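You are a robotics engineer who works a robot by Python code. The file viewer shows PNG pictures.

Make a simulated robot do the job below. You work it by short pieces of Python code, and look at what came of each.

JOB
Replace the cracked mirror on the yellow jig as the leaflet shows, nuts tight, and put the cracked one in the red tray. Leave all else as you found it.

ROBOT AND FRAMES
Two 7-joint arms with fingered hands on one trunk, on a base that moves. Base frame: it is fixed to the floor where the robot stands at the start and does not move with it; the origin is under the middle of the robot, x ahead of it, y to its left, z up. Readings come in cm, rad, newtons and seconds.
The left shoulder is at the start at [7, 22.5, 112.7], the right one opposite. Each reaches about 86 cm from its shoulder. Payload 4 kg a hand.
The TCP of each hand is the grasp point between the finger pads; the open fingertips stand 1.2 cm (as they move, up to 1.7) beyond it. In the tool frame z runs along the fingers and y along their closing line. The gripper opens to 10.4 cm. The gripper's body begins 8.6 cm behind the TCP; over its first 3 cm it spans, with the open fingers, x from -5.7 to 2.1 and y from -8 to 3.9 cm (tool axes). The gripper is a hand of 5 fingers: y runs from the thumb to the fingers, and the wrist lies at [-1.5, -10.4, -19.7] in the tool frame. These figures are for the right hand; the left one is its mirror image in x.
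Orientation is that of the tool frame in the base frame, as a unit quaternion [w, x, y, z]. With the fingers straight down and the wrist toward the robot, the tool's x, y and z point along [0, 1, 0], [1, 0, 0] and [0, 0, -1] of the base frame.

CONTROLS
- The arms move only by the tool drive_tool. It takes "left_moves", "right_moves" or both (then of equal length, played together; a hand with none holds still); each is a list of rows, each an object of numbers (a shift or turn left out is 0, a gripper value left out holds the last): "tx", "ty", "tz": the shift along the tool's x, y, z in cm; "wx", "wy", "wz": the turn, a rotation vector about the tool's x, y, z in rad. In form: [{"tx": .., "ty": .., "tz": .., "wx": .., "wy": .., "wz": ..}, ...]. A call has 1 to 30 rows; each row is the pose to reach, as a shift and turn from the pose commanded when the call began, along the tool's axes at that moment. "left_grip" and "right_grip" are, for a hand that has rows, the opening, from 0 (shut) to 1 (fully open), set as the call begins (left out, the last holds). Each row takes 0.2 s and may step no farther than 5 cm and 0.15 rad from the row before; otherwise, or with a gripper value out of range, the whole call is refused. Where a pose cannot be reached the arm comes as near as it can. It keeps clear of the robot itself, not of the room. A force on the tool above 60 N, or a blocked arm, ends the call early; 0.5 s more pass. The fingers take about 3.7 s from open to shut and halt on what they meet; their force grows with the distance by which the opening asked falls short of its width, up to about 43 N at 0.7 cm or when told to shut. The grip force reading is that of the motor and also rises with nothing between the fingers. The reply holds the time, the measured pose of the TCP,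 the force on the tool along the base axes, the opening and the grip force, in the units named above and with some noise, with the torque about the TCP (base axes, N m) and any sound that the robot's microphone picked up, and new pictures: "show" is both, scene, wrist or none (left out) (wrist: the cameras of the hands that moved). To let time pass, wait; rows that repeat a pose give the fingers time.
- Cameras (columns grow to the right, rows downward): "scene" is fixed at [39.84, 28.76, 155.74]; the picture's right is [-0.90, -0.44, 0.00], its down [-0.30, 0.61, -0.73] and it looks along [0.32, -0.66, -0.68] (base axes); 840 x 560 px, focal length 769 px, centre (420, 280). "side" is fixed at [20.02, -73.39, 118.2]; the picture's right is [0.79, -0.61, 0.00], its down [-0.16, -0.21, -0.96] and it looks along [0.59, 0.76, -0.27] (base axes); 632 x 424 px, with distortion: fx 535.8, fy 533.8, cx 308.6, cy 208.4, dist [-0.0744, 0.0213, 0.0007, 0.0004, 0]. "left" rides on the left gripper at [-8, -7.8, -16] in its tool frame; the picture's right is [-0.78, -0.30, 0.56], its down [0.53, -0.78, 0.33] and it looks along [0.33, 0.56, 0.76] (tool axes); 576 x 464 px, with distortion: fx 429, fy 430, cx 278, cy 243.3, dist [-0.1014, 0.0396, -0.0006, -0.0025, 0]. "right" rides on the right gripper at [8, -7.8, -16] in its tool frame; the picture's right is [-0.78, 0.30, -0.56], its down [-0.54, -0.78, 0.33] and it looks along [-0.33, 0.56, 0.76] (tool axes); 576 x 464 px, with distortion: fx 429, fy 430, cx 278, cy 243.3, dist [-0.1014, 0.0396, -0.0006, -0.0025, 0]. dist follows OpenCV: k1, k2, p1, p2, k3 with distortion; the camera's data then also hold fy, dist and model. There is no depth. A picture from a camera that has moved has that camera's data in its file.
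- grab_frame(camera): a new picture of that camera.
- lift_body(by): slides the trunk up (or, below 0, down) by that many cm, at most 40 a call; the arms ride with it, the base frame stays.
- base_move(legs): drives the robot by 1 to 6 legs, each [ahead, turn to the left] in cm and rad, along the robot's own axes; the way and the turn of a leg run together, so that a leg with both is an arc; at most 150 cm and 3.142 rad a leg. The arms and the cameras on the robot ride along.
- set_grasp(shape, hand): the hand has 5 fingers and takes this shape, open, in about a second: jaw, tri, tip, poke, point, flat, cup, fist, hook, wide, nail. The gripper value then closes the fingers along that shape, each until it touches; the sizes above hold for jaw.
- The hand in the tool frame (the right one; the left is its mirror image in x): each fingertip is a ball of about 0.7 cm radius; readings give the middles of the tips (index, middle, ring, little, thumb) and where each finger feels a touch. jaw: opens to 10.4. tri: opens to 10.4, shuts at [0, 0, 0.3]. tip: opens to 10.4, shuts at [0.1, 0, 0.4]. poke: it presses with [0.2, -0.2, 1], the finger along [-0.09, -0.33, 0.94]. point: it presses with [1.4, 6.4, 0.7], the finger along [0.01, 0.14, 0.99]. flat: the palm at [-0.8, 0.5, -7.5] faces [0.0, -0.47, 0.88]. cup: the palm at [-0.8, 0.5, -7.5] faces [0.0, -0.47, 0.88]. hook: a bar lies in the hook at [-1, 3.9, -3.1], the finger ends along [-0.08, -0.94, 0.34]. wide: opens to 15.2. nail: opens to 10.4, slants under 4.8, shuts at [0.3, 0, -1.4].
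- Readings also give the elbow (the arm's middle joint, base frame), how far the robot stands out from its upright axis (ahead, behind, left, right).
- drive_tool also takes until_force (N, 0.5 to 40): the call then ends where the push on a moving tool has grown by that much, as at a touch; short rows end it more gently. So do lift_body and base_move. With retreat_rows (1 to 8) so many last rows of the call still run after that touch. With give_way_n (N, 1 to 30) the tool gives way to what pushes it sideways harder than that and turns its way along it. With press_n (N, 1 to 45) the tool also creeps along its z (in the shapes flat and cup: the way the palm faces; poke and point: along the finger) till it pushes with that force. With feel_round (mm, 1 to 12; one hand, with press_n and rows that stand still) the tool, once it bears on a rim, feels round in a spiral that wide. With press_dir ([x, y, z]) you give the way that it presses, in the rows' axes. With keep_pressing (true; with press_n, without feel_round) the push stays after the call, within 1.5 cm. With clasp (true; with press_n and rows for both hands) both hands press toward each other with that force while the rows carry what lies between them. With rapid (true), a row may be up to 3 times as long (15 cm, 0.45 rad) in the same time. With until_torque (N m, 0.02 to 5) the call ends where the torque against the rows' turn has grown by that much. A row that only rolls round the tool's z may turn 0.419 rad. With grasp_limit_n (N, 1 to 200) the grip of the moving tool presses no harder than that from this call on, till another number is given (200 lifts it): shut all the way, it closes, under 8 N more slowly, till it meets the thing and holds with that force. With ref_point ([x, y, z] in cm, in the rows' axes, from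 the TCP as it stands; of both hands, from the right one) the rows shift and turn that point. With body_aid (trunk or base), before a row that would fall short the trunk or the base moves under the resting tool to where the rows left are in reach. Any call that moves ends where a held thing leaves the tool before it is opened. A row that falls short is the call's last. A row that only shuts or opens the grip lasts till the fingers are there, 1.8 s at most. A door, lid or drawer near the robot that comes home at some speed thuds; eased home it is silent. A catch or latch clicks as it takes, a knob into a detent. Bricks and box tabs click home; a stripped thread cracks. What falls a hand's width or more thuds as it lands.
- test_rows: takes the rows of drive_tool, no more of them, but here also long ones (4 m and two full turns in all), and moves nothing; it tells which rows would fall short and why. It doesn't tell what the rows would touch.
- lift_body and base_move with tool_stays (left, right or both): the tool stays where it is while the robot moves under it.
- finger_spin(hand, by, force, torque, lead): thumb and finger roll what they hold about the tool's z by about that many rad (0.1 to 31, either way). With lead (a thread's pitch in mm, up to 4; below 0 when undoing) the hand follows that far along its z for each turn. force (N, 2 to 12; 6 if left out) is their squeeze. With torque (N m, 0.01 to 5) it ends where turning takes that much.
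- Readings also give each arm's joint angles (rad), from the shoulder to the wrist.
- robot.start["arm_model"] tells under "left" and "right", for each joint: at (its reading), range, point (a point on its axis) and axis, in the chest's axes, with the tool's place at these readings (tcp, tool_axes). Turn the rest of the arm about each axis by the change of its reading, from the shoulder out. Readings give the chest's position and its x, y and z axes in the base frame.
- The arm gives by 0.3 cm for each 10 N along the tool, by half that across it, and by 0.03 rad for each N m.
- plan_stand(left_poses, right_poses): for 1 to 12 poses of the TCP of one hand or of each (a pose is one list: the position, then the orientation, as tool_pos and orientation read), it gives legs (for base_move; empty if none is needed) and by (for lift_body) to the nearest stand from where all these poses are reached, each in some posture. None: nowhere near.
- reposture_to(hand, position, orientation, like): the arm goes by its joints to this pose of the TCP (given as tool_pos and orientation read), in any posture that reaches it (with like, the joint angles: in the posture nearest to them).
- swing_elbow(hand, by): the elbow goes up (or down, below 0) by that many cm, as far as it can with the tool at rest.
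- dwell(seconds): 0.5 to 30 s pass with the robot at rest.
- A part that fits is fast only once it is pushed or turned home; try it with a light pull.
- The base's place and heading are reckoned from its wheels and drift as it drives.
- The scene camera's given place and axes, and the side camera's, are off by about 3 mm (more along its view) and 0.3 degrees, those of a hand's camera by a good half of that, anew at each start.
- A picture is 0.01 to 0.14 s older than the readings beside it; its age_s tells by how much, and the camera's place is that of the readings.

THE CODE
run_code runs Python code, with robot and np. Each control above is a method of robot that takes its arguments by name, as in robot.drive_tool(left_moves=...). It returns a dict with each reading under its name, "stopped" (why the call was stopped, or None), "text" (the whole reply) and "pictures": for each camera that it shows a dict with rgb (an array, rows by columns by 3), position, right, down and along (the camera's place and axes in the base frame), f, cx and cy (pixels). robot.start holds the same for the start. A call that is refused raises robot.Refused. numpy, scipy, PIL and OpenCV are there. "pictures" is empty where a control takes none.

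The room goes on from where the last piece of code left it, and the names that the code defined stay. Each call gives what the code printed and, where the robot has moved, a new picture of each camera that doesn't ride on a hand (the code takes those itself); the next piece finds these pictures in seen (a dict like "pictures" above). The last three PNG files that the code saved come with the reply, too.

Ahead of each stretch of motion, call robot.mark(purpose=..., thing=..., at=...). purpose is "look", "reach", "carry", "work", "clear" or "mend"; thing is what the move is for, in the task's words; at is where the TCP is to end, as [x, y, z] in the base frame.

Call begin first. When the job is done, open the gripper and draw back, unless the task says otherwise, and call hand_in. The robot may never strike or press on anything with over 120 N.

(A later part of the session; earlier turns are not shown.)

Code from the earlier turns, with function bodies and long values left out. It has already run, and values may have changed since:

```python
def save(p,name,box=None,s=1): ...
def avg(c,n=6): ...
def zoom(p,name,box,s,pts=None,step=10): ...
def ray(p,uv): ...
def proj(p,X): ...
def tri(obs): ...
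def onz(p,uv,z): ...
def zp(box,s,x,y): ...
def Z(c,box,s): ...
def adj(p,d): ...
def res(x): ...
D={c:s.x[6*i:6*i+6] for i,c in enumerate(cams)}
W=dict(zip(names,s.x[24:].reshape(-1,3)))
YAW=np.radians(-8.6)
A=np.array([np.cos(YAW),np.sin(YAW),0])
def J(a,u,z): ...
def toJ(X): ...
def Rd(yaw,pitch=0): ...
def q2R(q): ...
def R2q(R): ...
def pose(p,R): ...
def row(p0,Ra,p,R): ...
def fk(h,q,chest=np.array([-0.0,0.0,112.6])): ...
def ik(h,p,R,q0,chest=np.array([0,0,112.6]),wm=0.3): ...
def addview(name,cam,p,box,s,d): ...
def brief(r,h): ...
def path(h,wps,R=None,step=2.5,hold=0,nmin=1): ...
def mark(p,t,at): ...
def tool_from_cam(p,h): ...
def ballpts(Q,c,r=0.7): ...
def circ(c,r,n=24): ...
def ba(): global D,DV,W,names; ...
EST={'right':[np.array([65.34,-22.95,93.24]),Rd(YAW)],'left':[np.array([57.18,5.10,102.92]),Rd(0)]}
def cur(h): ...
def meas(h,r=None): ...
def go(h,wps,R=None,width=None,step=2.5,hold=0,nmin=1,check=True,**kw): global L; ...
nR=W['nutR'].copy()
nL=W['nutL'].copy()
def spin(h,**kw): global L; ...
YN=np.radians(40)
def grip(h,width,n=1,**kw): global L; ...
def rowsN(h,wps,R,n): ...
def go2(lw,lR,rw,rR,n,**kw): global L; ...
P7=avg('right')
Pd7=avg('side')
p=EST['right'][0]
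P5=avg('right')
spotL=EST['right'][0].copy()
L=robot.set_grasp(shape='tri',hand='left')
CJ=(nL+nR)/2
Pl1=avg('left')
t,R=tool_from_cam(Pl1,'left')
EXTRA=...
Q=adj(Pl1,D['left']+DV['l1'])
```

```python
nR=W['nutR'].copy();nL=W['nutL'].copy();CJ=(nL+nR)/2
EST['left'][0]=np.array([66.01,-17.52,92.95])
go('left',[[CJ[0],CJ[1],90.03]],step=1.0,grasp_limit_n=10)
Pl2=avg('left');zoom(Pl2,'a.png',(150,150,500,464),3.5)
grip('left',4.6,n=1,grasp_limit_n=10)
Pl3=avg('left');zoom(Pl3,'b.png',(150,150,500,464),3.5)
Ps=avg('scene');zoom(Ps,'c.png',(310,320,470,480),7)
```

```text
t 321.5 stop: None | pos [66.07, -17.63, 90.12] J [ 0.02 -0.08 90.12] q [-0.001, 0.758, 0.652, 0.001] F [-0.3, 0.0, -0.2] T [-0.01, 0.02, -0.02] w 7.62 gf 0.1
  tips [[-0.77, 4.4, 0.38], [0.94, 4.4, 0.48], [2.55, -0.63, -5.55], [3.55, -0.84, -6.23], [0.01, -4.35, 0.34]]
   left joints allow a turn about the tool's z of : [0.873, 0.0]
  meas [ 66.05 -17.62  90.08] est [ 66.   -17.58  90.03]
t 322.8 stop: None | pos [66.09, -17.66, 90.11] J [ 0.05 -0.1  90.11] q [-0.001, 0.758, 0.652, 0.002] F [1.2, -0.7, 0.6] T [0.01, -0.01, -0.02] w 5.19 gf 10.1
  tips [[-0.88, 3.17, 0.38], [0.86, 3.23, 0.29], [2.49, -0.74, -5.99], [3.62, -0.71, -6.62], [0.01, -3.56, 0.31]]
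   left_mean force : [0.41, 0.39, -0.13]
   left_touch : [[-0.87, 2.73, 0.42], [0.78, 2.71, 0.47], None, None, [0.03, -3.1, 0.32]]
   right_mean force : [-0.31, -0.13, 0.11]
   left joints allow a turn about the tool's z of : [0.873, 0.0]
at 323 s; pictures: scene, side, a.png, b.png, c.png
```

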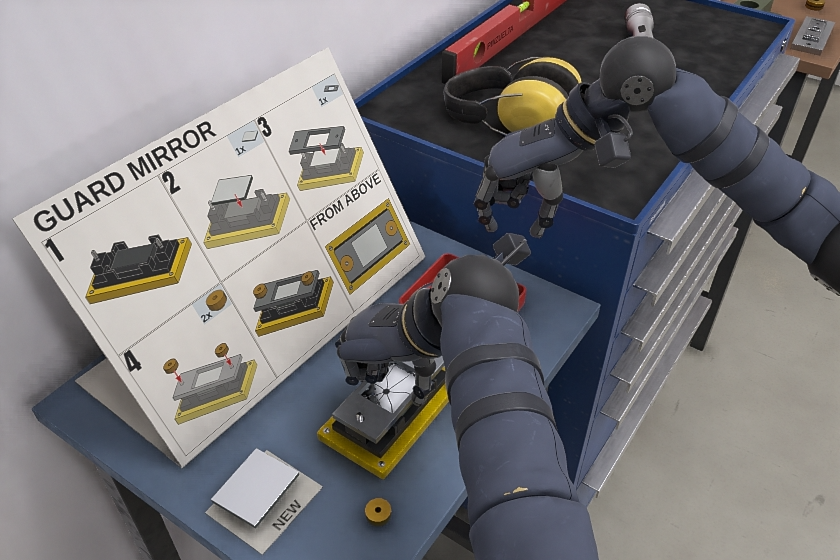

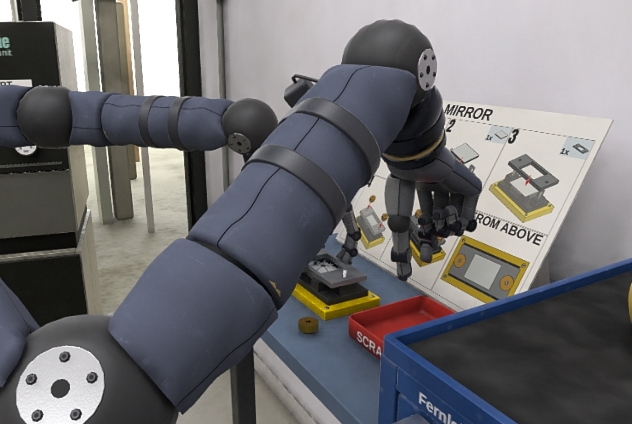

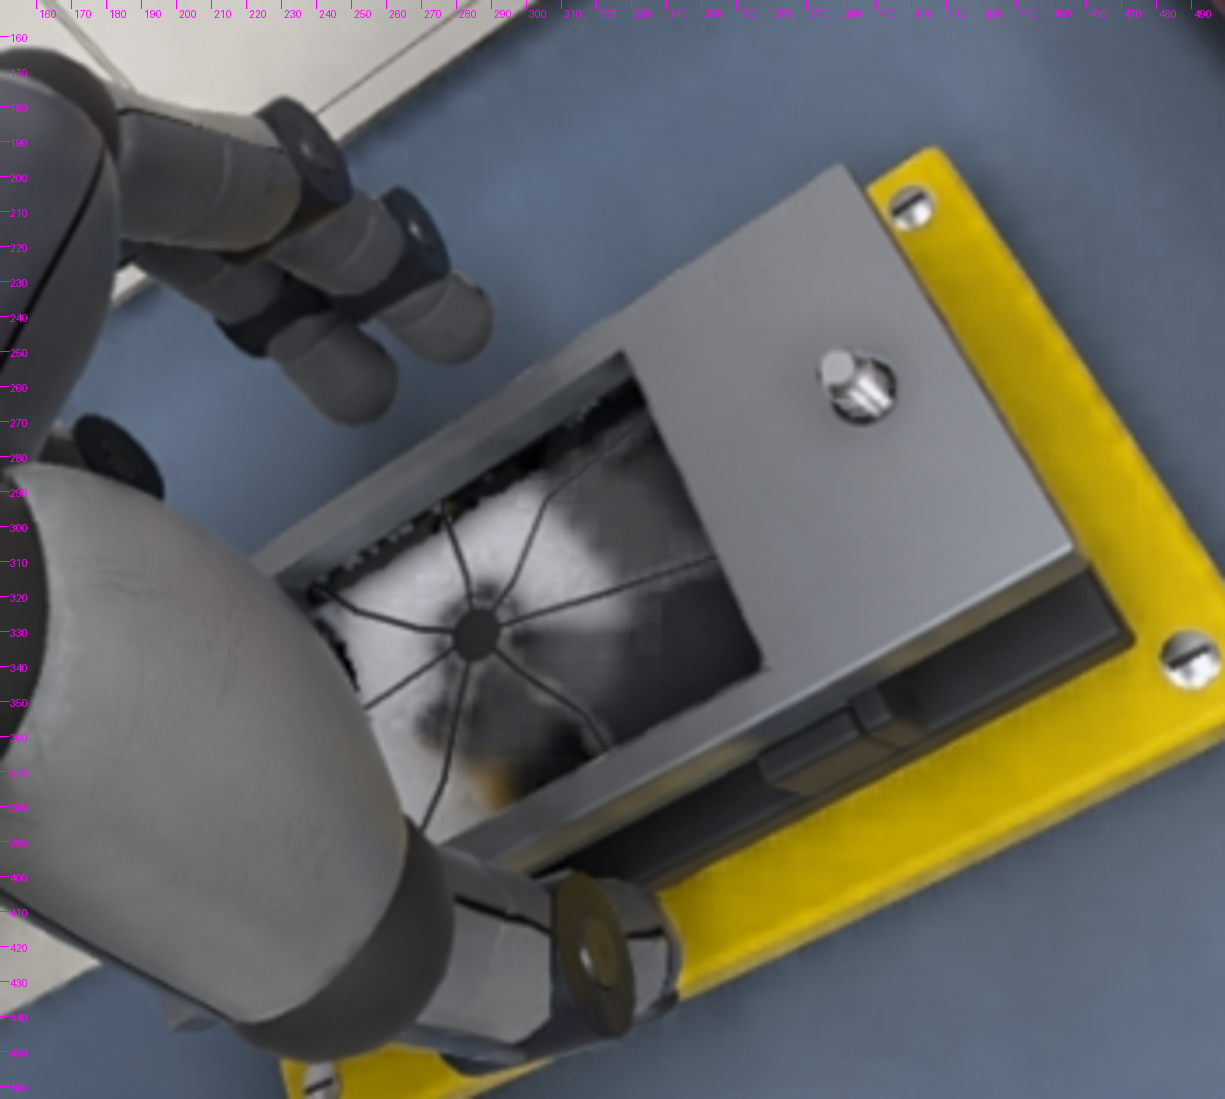

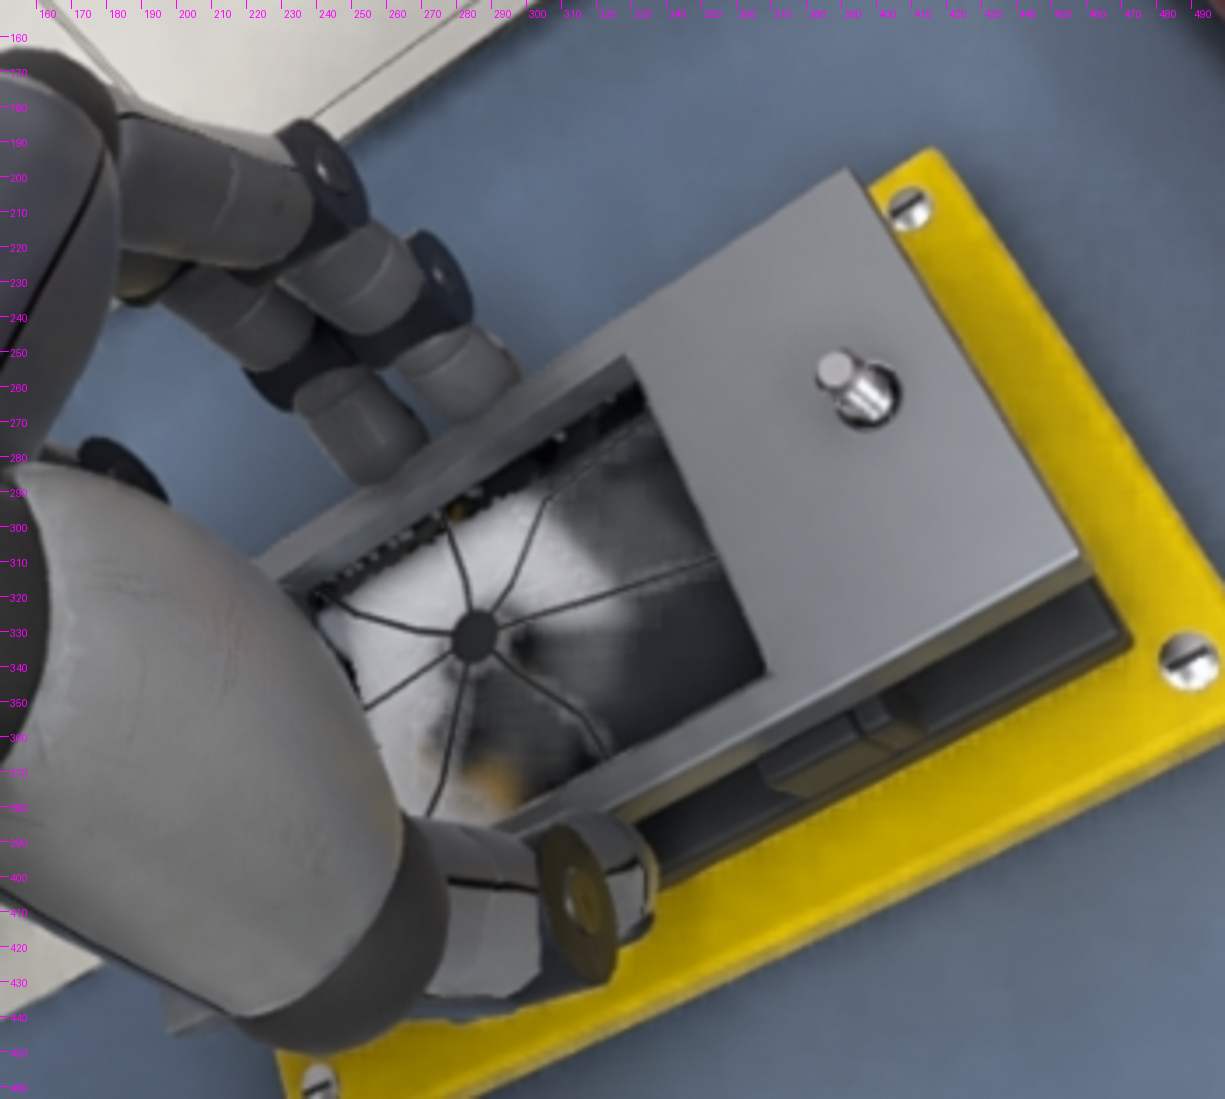

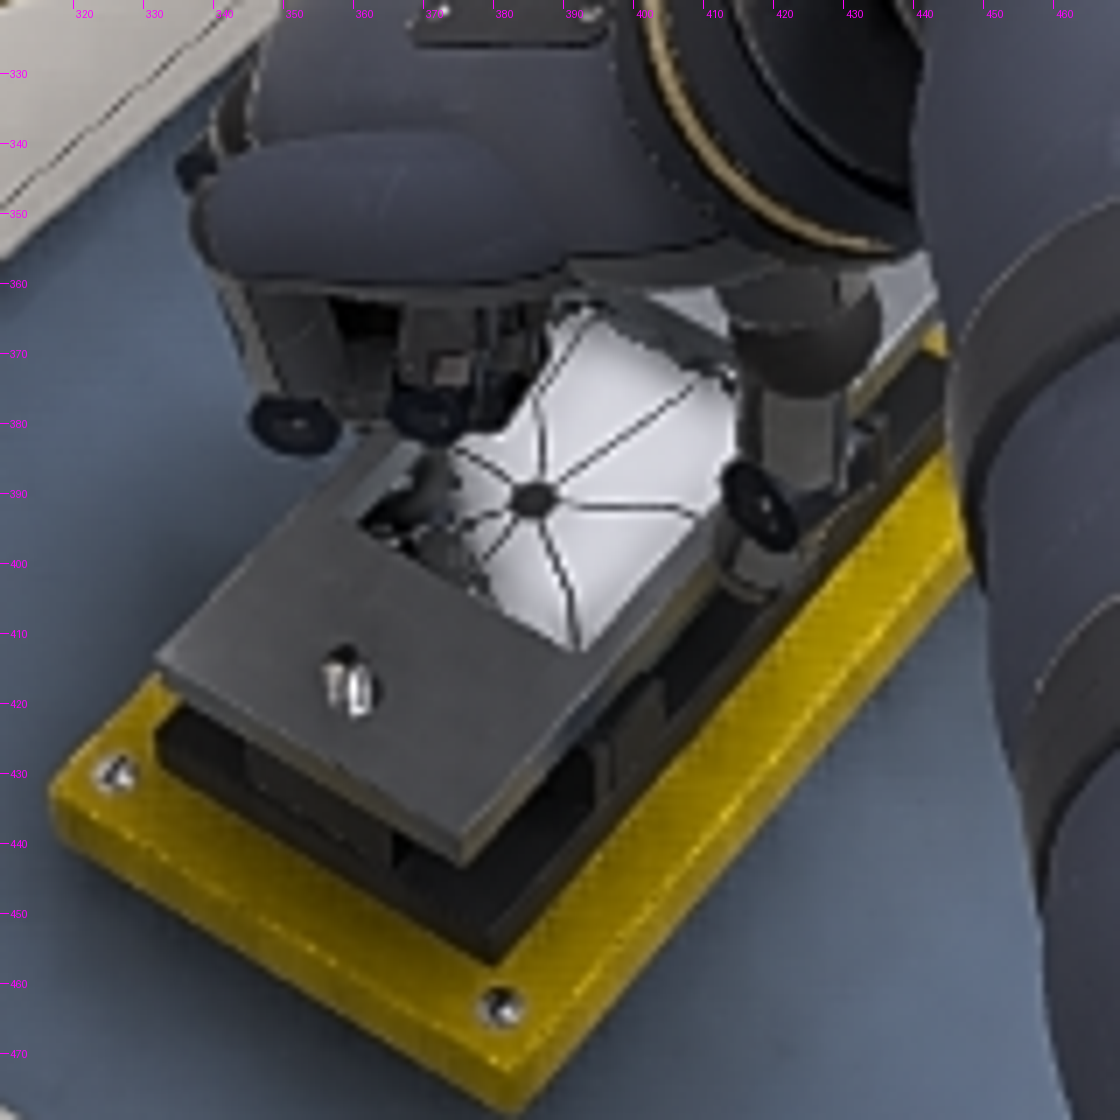

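```python
plateGrip=EST['left'][0].copy()
WAITL=np.array([60,19,101.])
mark('carry','cover plate',WAITL)
go('left',[plateGrip+0.06*A+[0,0,0.3],plateGrip+0.06*A+[0,0,2.4]],step=0.5,until_force=8)
Pl4=avg('left');zoom(Pl4,'a.png',(150,150,500,464),3.5)
Ps4=avg('scene');zoom(Ps4,'b.png',(310,320,470,480),7)
Pd4=avg('side');zoom(Pd4,'c.png',(285,225,395,325),10)
Pr4=avg('right')
```

```text
t 324.6 stop: None | pos [65.95, -17.67, 92.44] J [-0.09 -0.14 92.44] q [-0.001, 0.758, 0.652, 0.001] F [0.4, -0.9, -0.4] T [0.0, -0.03, 0.02] w 5.16 gf 9.8
  tips [[-0.88, 3.17, 0.38], [0.86, 3.23, 0.29], [2.49, -0.42, -6.64], [3.72, -0.54, -7.08], [0.01, -3.56, 0.31]]
   left_touch : [[-0.91, 2.67, 0.41], [0.79, 2.7, 0.42], None, None, [0.02, -3.1, 0.35]]
   left joints allow a turn about the tool's z of : [0.873, 0.0]
  meas [ 66.08 -17.63  92.45] est [ 66.06 -17.59  92.43]
at 325 s; pictures: scene, side, a.png, b.png, c.png
```

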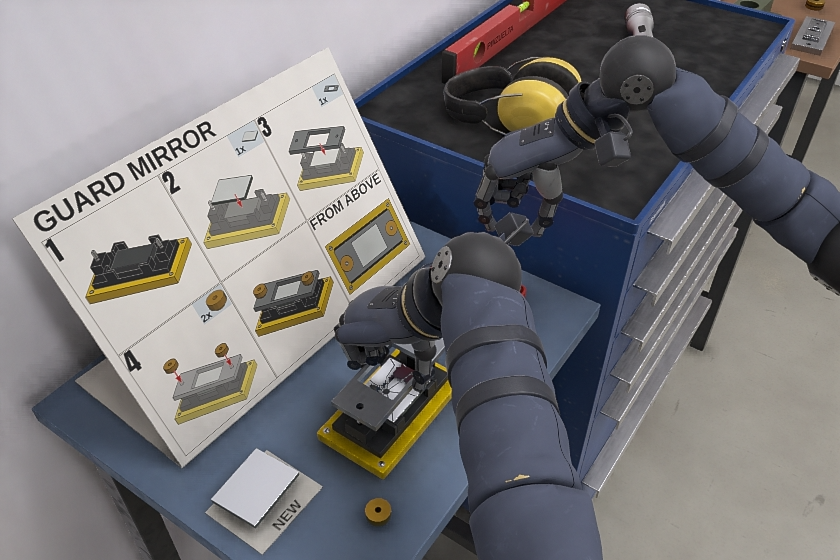

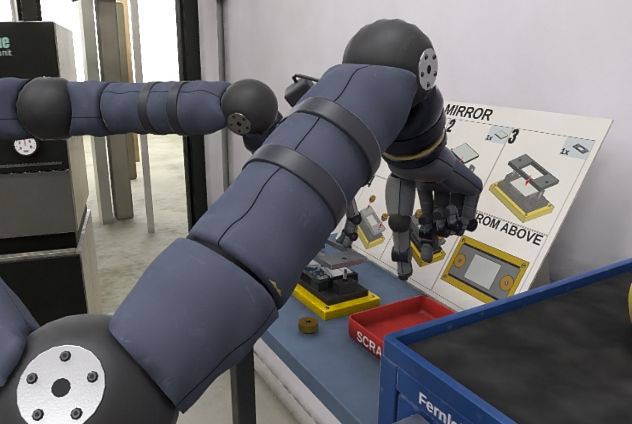

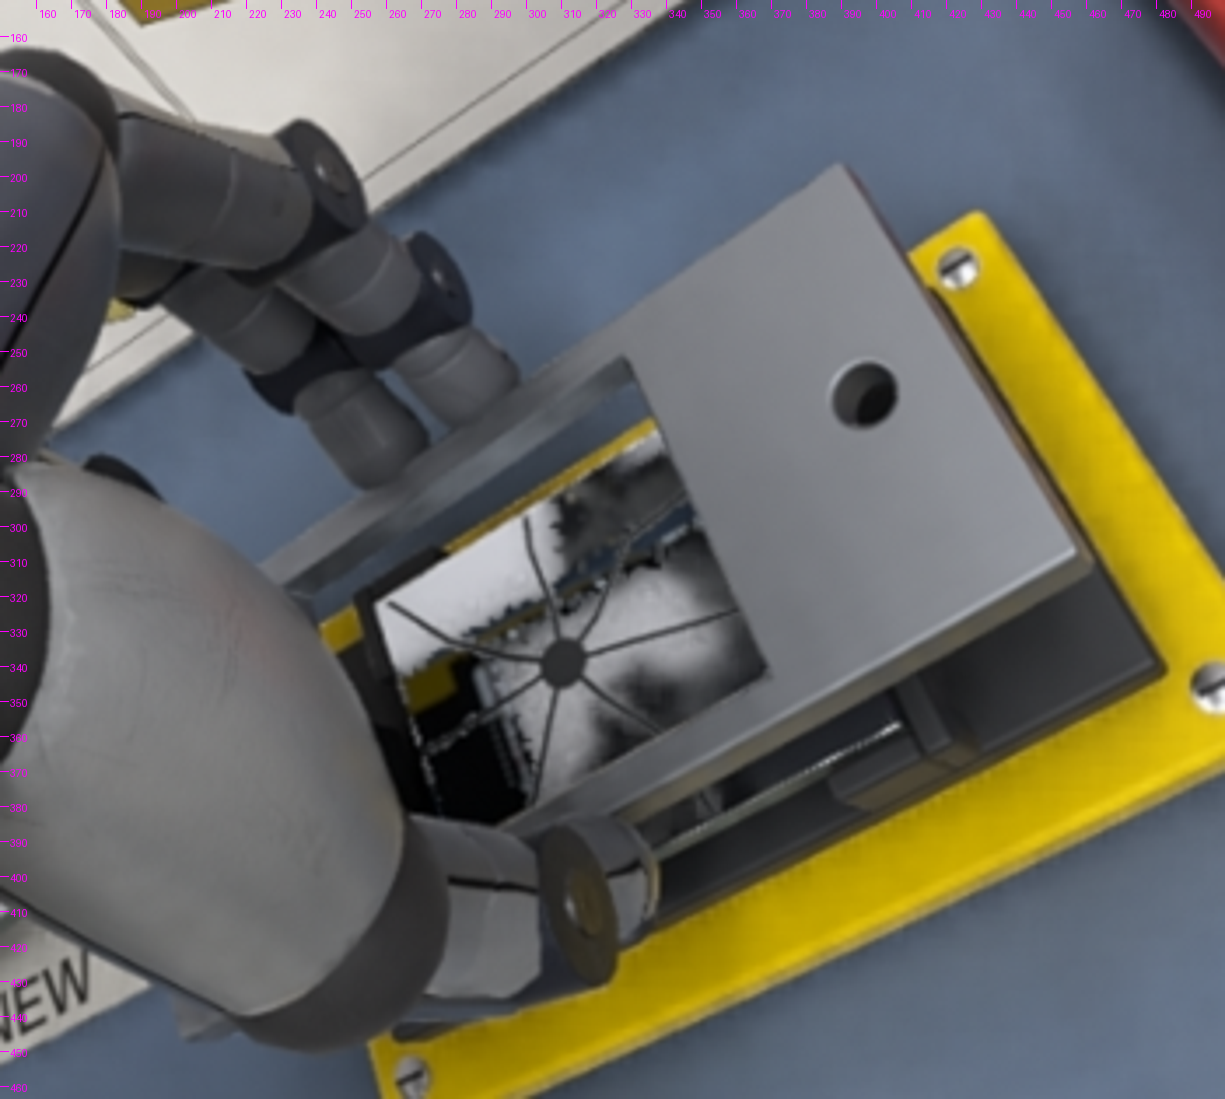

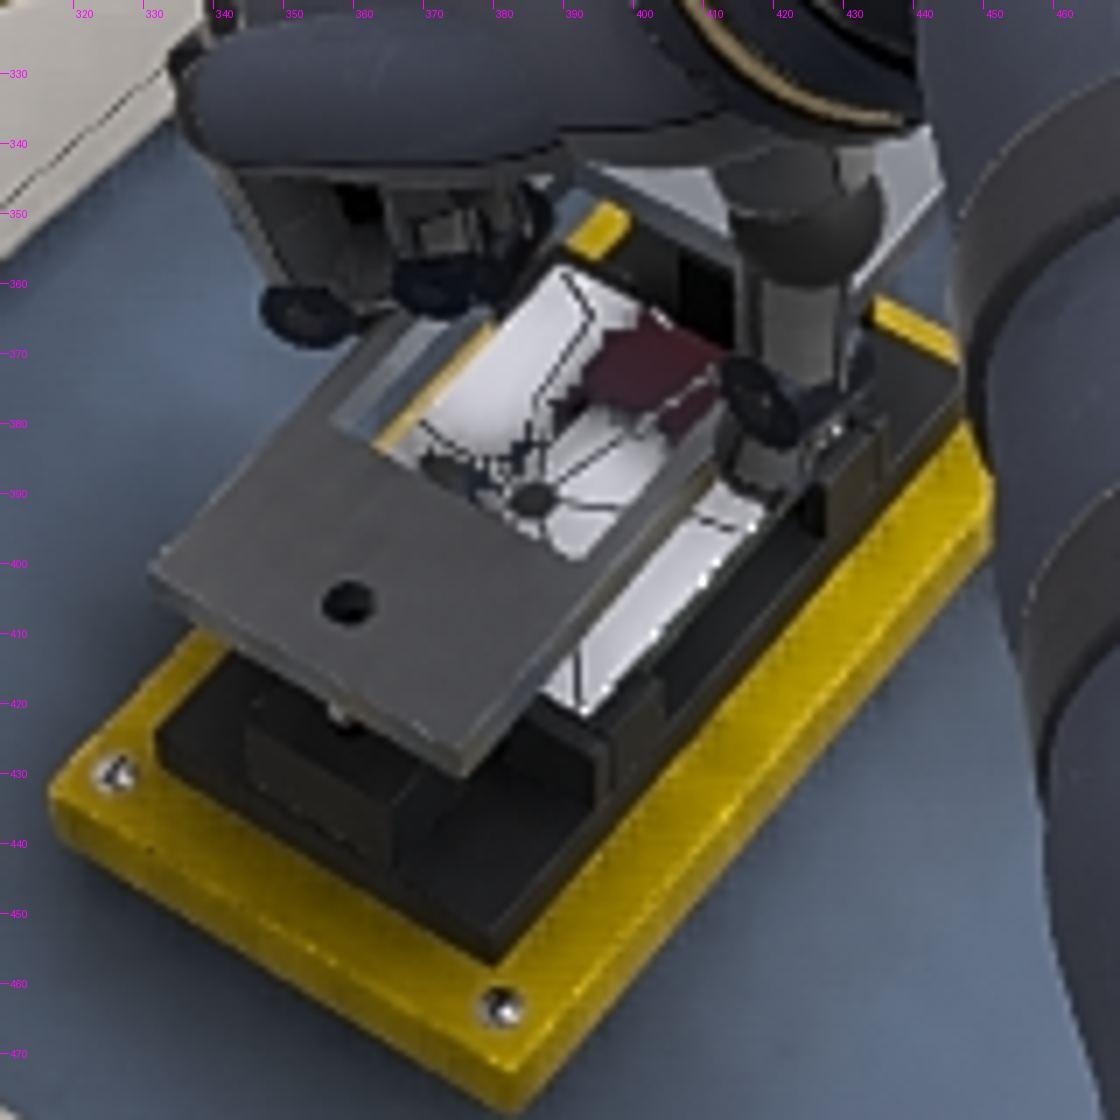

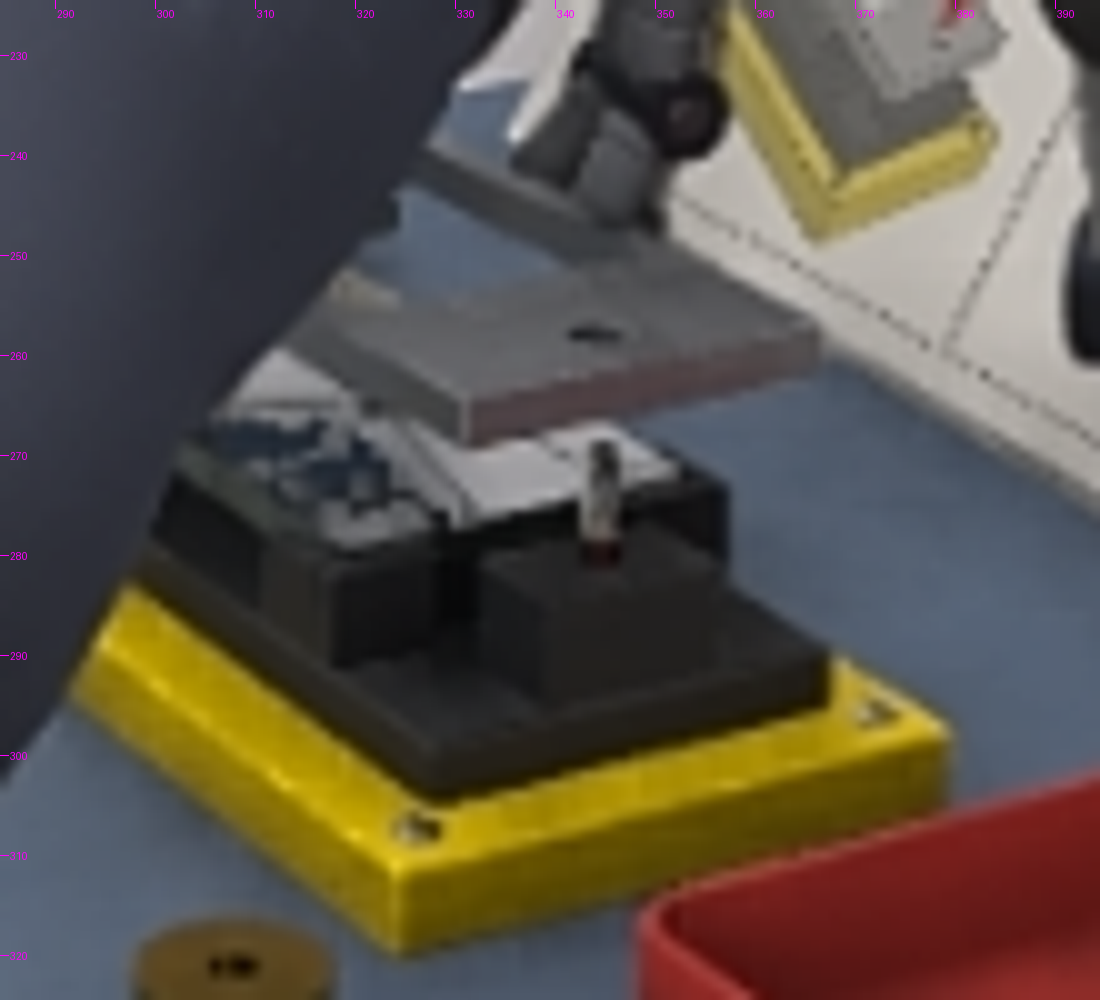

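```python
plateOver=EST['left'][0].copy()
WAITL=np.array([55,19,100.])
mark('reach','cracked mirror',[CJ[0],CJ[1],89.35])
L=robot.set_grasp(shape='tri',hand='right')
go2([J(-1.5,4,95),J(-8,19,98.5),WAITL],Rd(YAW),[J(-1.5,-13,98),J(-0.3,-3,95.5),[CJ[0],CJ[1],92.3]],Rd(YAW),22,right_grip=7.2/10.4)
print(L['right_elbow'],L['right_joint angles'])
P10=avg('right');zoom(P10,'a.png',(60,170,400,464),4)
Ps10=avg('scene');zoom(Ps10,'b.png',(310,320,470,480),7)
Pl5=avg('left');zoom(Pl5,'c.png',(150,150,500,464),3.5)
```

```text
t 330.6 stop: None | pos [54.95, 18.92, 100.19] J [-16.44  34.4  100.19] q [0.0, 0.758, 0.652, 0.001] F [-0.6, 0.5, -1.5] T [0.02, -0.01, -0.03] w 5.16 gf 10.1
  tips [[-0.83, 3.17, 0.42], [0.88, 3.2, 0.45], [2.49, -0.42, -6.64], [3.72, -0.54, -7.08], [0.14, -3.56, 0.29]]
   left_touch : [[-0.86, 2.67, 0.46], [0.87, 2.69, 0.45], None, None, [0.15, -3.09, 0.32]]
   left joints allow a turn about the tool's z of : [3.316, -2.618]
   right joints allow a turn about the tool's z of : [1.745, -1.92]
  meas [ 55.03  18.89 100.09] est [ 55.  19. 100.]
t 330.6 stop: None | pos [66.1, -17.59, 92.3] J [ 0.05 -0.03 92.3 ] q [0.001, 0.756, 0.655, 0.0] F [0.6, 0.7, -0.3] T [-0.01, -0.01, -0.01] w 7.45 gf 0.1
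  tips [[0.77, 4.25, 0.44], [-0.8, 4.31, 0.38], [-2.47, -0.71, -5.56], [-3.68, -0.81, -6.17], [0.02, -4.38, 0.31]]
   left_touch : [[-0.86, 2.67, 0.46], [0.87, 2.69, 0.45], None, None, [0.15, -3.09, 0.32]]
   left joints allow a turn about the tool's z of : [3.316, -2.618]
   right joints allow a turn about the tool's z of : [1.745, -1.92]
  meas [ 66.11 -17.56  92.32] est [ 66.   -17.58  92.3 ]
[33.73, -34.83, 97.56] [1.007, 0.412, -0.693, 1.545, 0.471, -1.632, 0.724]
at 331 s; pictures: scene, side, a.png, b.png, c.png
```

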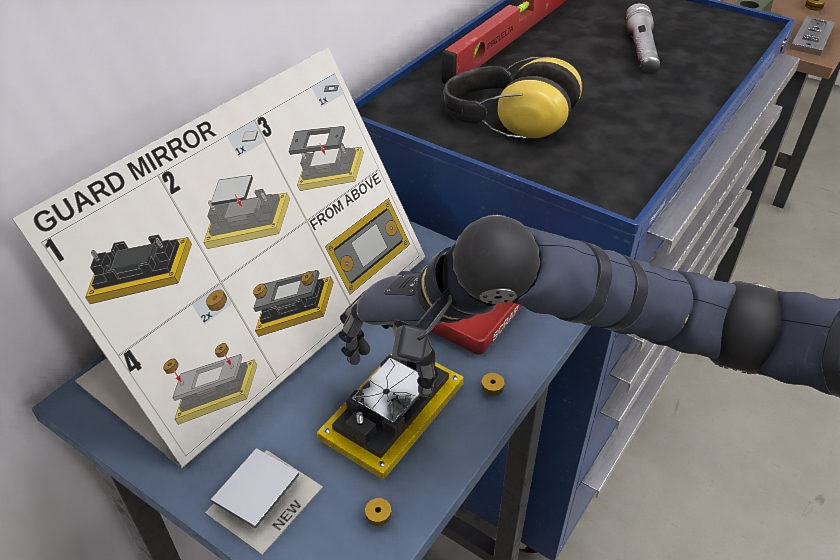

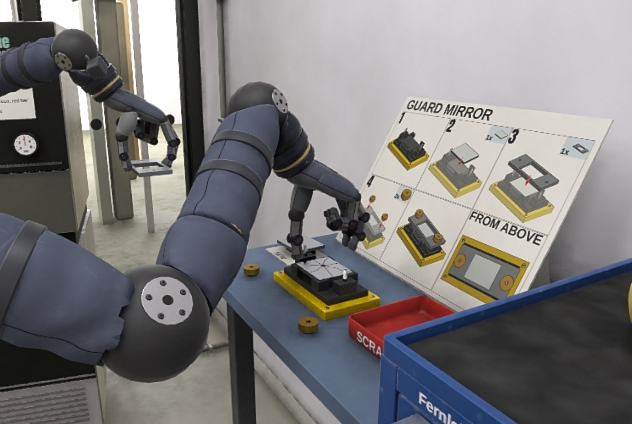

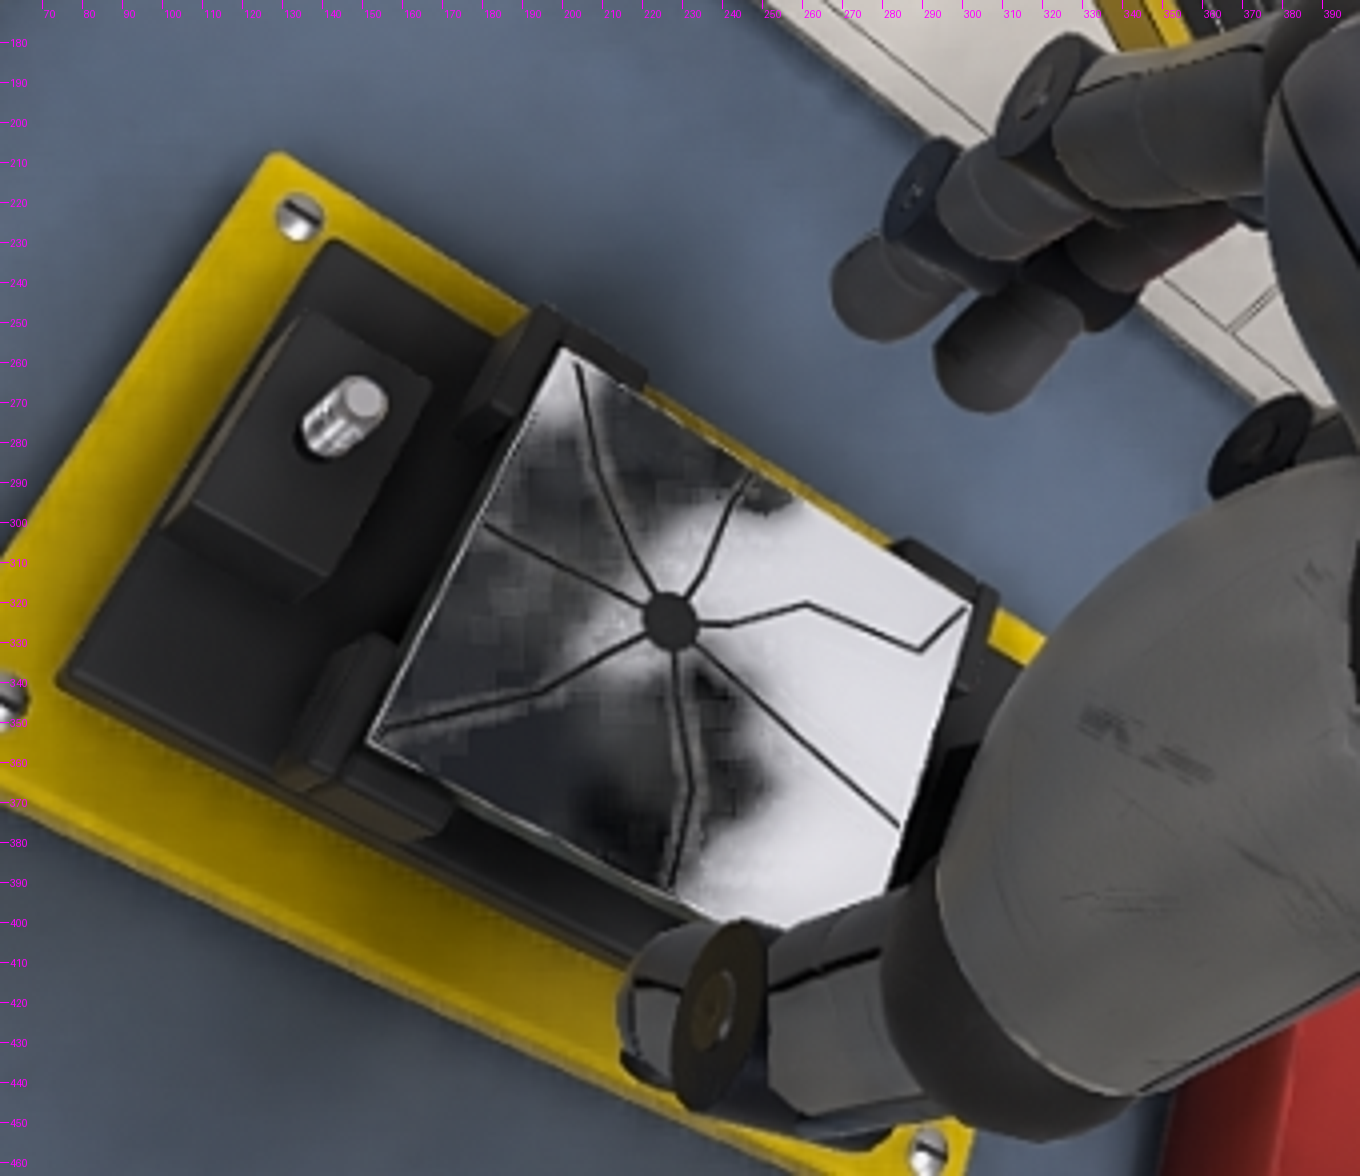

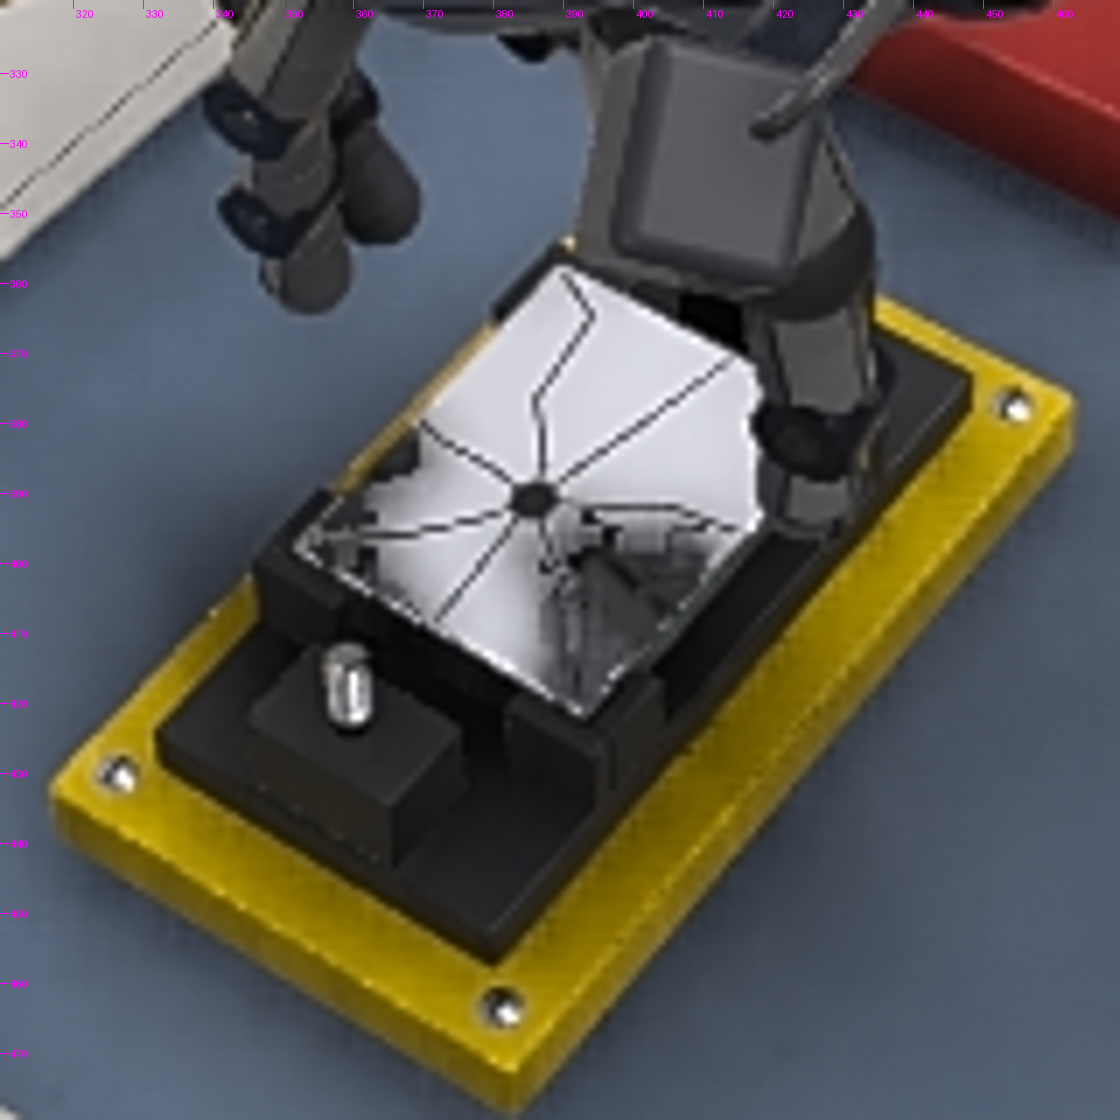

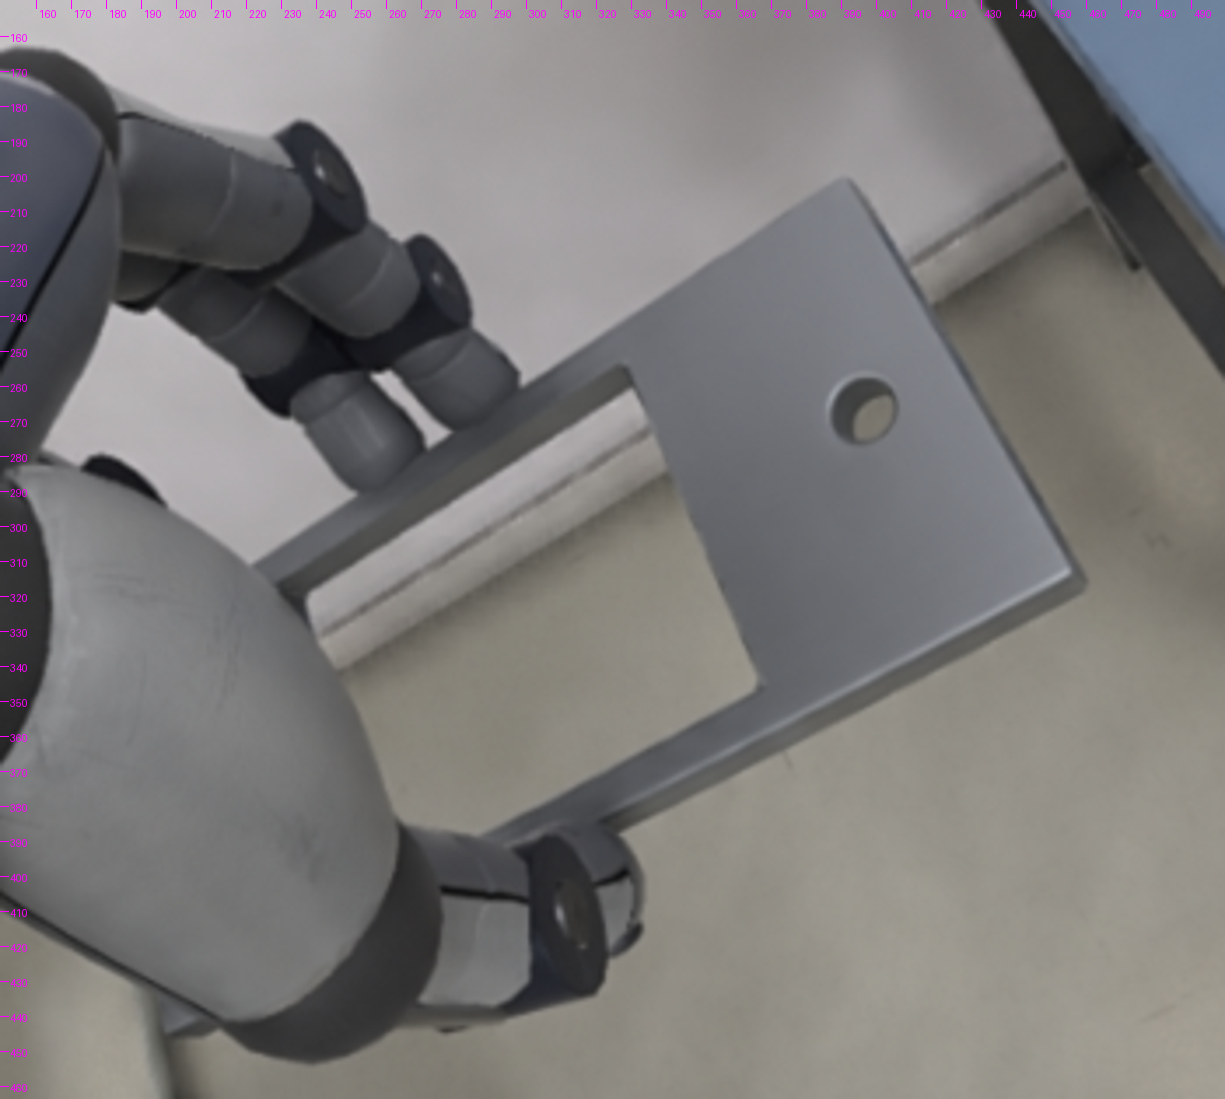

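```python
addview('r10','right',P10,(60,170),4,dict(scrFL=(300,217),scrNR=(928,1152),crack=(671,621),mFL=(562,347),mNL=(366,741),mFR=(972,603),studL=(366,400)))
addview('s10','scene',Ps10,(310,320),7,dict(scrFL=(115,776),scrNL=(499,1007),scrNR=(1012,404),mFL=(291,547),mNL=(583,719),mFR=(559,264),studL=(344,655)))
ba()
for k in ['mFL','mNL','mFR','studL','crack','nutL','nutR','scrFL','scrNL','scrFR','scrNR','newFR','newFL','newNL','newNR']: print(k,W[k].round(2),toJ(W[k]))
def yawof(R): return np.degrees(np.arctan2(R[1,1],R[0,1]))
t,R=tool_from_cam(adj(P10,DV['r10']),'right');print(t,toJ(t),yawof(R),R[:,2])
Q=adj(P7,D['right']+DV['r7'])
zoom(P7,'a.png',(50,80,230,240),7,pts=proj(Q,[W[k]-[0,0,dz] for k in ['newNL','newNR'] for dz in (0,0.3,0.4,0.5)]))
zoom(Pd7,'b.png',(255,225,335,275),14,pts=proj(adj(Pd7,D['side']),[W[k]-[0,0,dz] for k in ['newNL','newFR'] for dz in (0,0.3,0.4,0.5)]))
```

```text
{'scene': array([ 0.09 ,  0.124,  0.253, -0.004, -0.001, -0.002]), 'side': array([ 0.049, -0.009, -0.074,  0.001,  0.003, -0.003]), 'left': array([ 0.024, -0.037, -0.173,  0.002,  0.001, -0.001]), 'right': array([-0.04 , -0.011,  0.065,  0.   , -0.002,  0.001])} rms 0.2391483261137348 sd [0.063 0.053 0.086 0.062 0.058 0.087]
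left [ 57.183   5.093 102.915]
right [ 45.901 -32.159 110.83 ]
r1 [ 62.064 -23.478 104.025]
r2 [ 65.342 -22.943  93.238]
l1 [ 66.004 -17.48   92.917]
r7 [ 66.774 -12.007  93.147]
r10 [ 66.025 -17.58   92.369]
mFL [ 69.37 -14.59  88.94] [ 2.83  3.42 88.94]
mNL [ 63.85 -13.78  88.87] [-2.75  3.39 88.87]
mFR [ 68.3  -21.42  89.1 ] [ 2.79 -3.49 89.1 ]
studL [ 66.92 -12.12  90.62] [ 0.04  5.5  90.62]
crack [ 66.39 -16.95  89.13] [ 0.24  0.64 89.13]
nutL [ 66.86 -12.05  91.3 ] [-0.03  5.56 91.3 ]
nutR [ 65.19 -23.11  91.35] [-0.03 -5.63 91.35]
scrFL [ 70.81 -11.25  86.37] [ 3.75  6.94 86.37]
scrNL [ 63.38 -10.11  86.55] [-3.77  6.96 86.55]
scrFR [ 68.6  -25.03  86.6 ] [ 3.63 -7.01 86.6 ]
scrNR [ 61.32 -23.92  86.58] [-3.73 -7.   86.58]
newFR [75.89 -5.69 87.12] [ 7.95 13.2  87.12]
newFL [76.47  1.3  87.05] [ 7.48 20.2  87.05]
newNL [70.83  1.65 87.08] [ 1.85 19.69 87.08]
newNR [70.34 -5.26 87.08] [ 2.4  12.79 87.08]
[ 66.025 -17.58   92.369] [-0.03 -0.03 92.37] -8.184732576251458 [ 0.001 -0.001 -1.   ]
at 331 s; pictures: a.png, b.png
```

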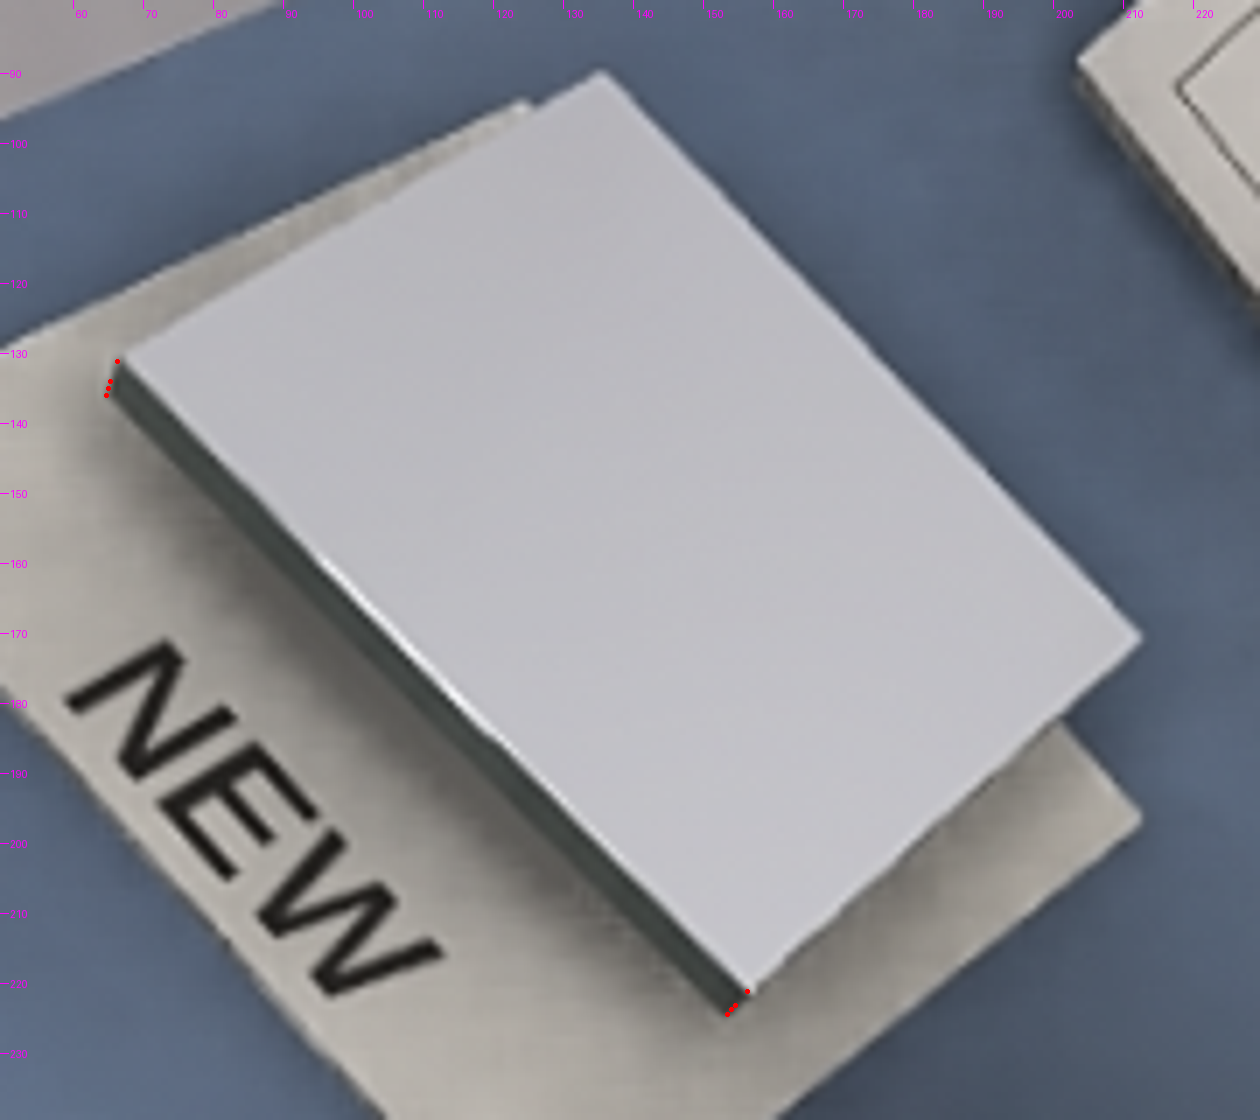

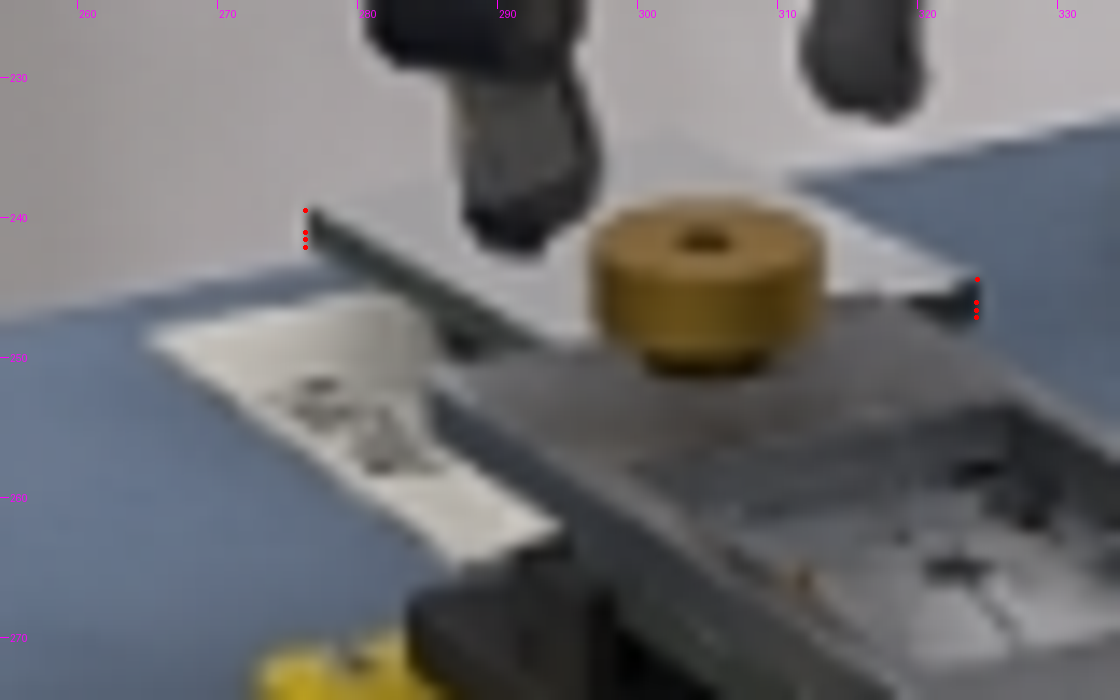

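```python
nR=W['nutR'].copy();nL=W['nutL'].copy();CJ=(nL+nR)/2
EST['right']=[np.array([66.04,-17.58,92.35]),Rd(np.radians(-8.25))]
go('right',[[CJ[0],CJ[1],89.26]],Rd(YAW),step=1.0,grasp_limit_n=6)
P11=avg('right');zoom(P11,'a.png',(60,170,400,464),3.5)
grip('right',4.6,n=1,grasp_limit_n=6)
P12=avg('right');zoom(P12,'b.png',(60,170,400,464),3.5)
Pl6=avg('left');zoom(Pl6,'c.png',(150,150,500,464),3.5);print(L['left_fingertips'],L['left_touch'])
```

```text
t 332.0 stop: None | pos [66.1, -17.57, 89.11] J [ 0.04 -0.01 89.11] q [0.001, 0.758, 0.652, 0.0] F [0.1, 0.3, -0.1] T [-0.03, 0.0, 0.02] w 7.45 gf 0.1
  tips [[0.77, 4.25, 0.44], [-0.8, 4.31, 0.38], [-2.47, -0.71, -5.56], [-3.68, -0.81, -6.17], [0.02, -4.38, 0.31]]
   left_touch : [[-0.81, 2.67, 0.41], [0.92, 2.67, 0.44], None, None, [0.03, -3.13, 0.36]]
   right joints allow a turn about the tool's z of : [1.745, -1.92]
  meas [ 66.1  -17.53  89.15] est [ 66.02 -17.58  89.26]
t 333.1 stop: None | pos [66.11, -17.56, 89.13] J [ 0.05 -0.   89.13] q [0.001, 0.758, 0.652, 0.0] F [0.6, -0.6, 1.3] T [-0.03, -0.02, 0.02] w 5.12 gf 5.8
  tips [[0.93, 3.32, 0.37], [-0.83, 3.32, 0.44], [-2.51, -0.7, -6.04], [-3.55, -0.87, -6.55], [0.09, -3.35, 0.26]]
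   left_mean force : [-0.08, -0.26, -0.83]
   left_touch : [[-0.83, 2.68, 0.33], [0.95, 2.68, 0.39], None, None, [0.05, -3.08, 0.44]]
   right_mean force : [-0.1, -0.2, 0.2]
   right_touch : [[0.9, 2.73, 0.41], [-0.84, 2.72, 0.37], None, None, [-0.04, -2.97, 0.26]]
   right joints allow a turn about the tool's z of : [1.745, -1.92]
[[-0.83, 3.17, 0.42], [0.88, 3.2, 0.45], [2.49, -0.42, -6.64], [3.72, -0.54, -7.08], [0.01, -3.56, 0.26]] [[-0.83, 2.68, 0.33], [0.95, 2.68, 0.39], None, None, [0.05, -3.08, 0.44]]
at 333 s; pictures: scene, side, a.png, b.png, c.png
```

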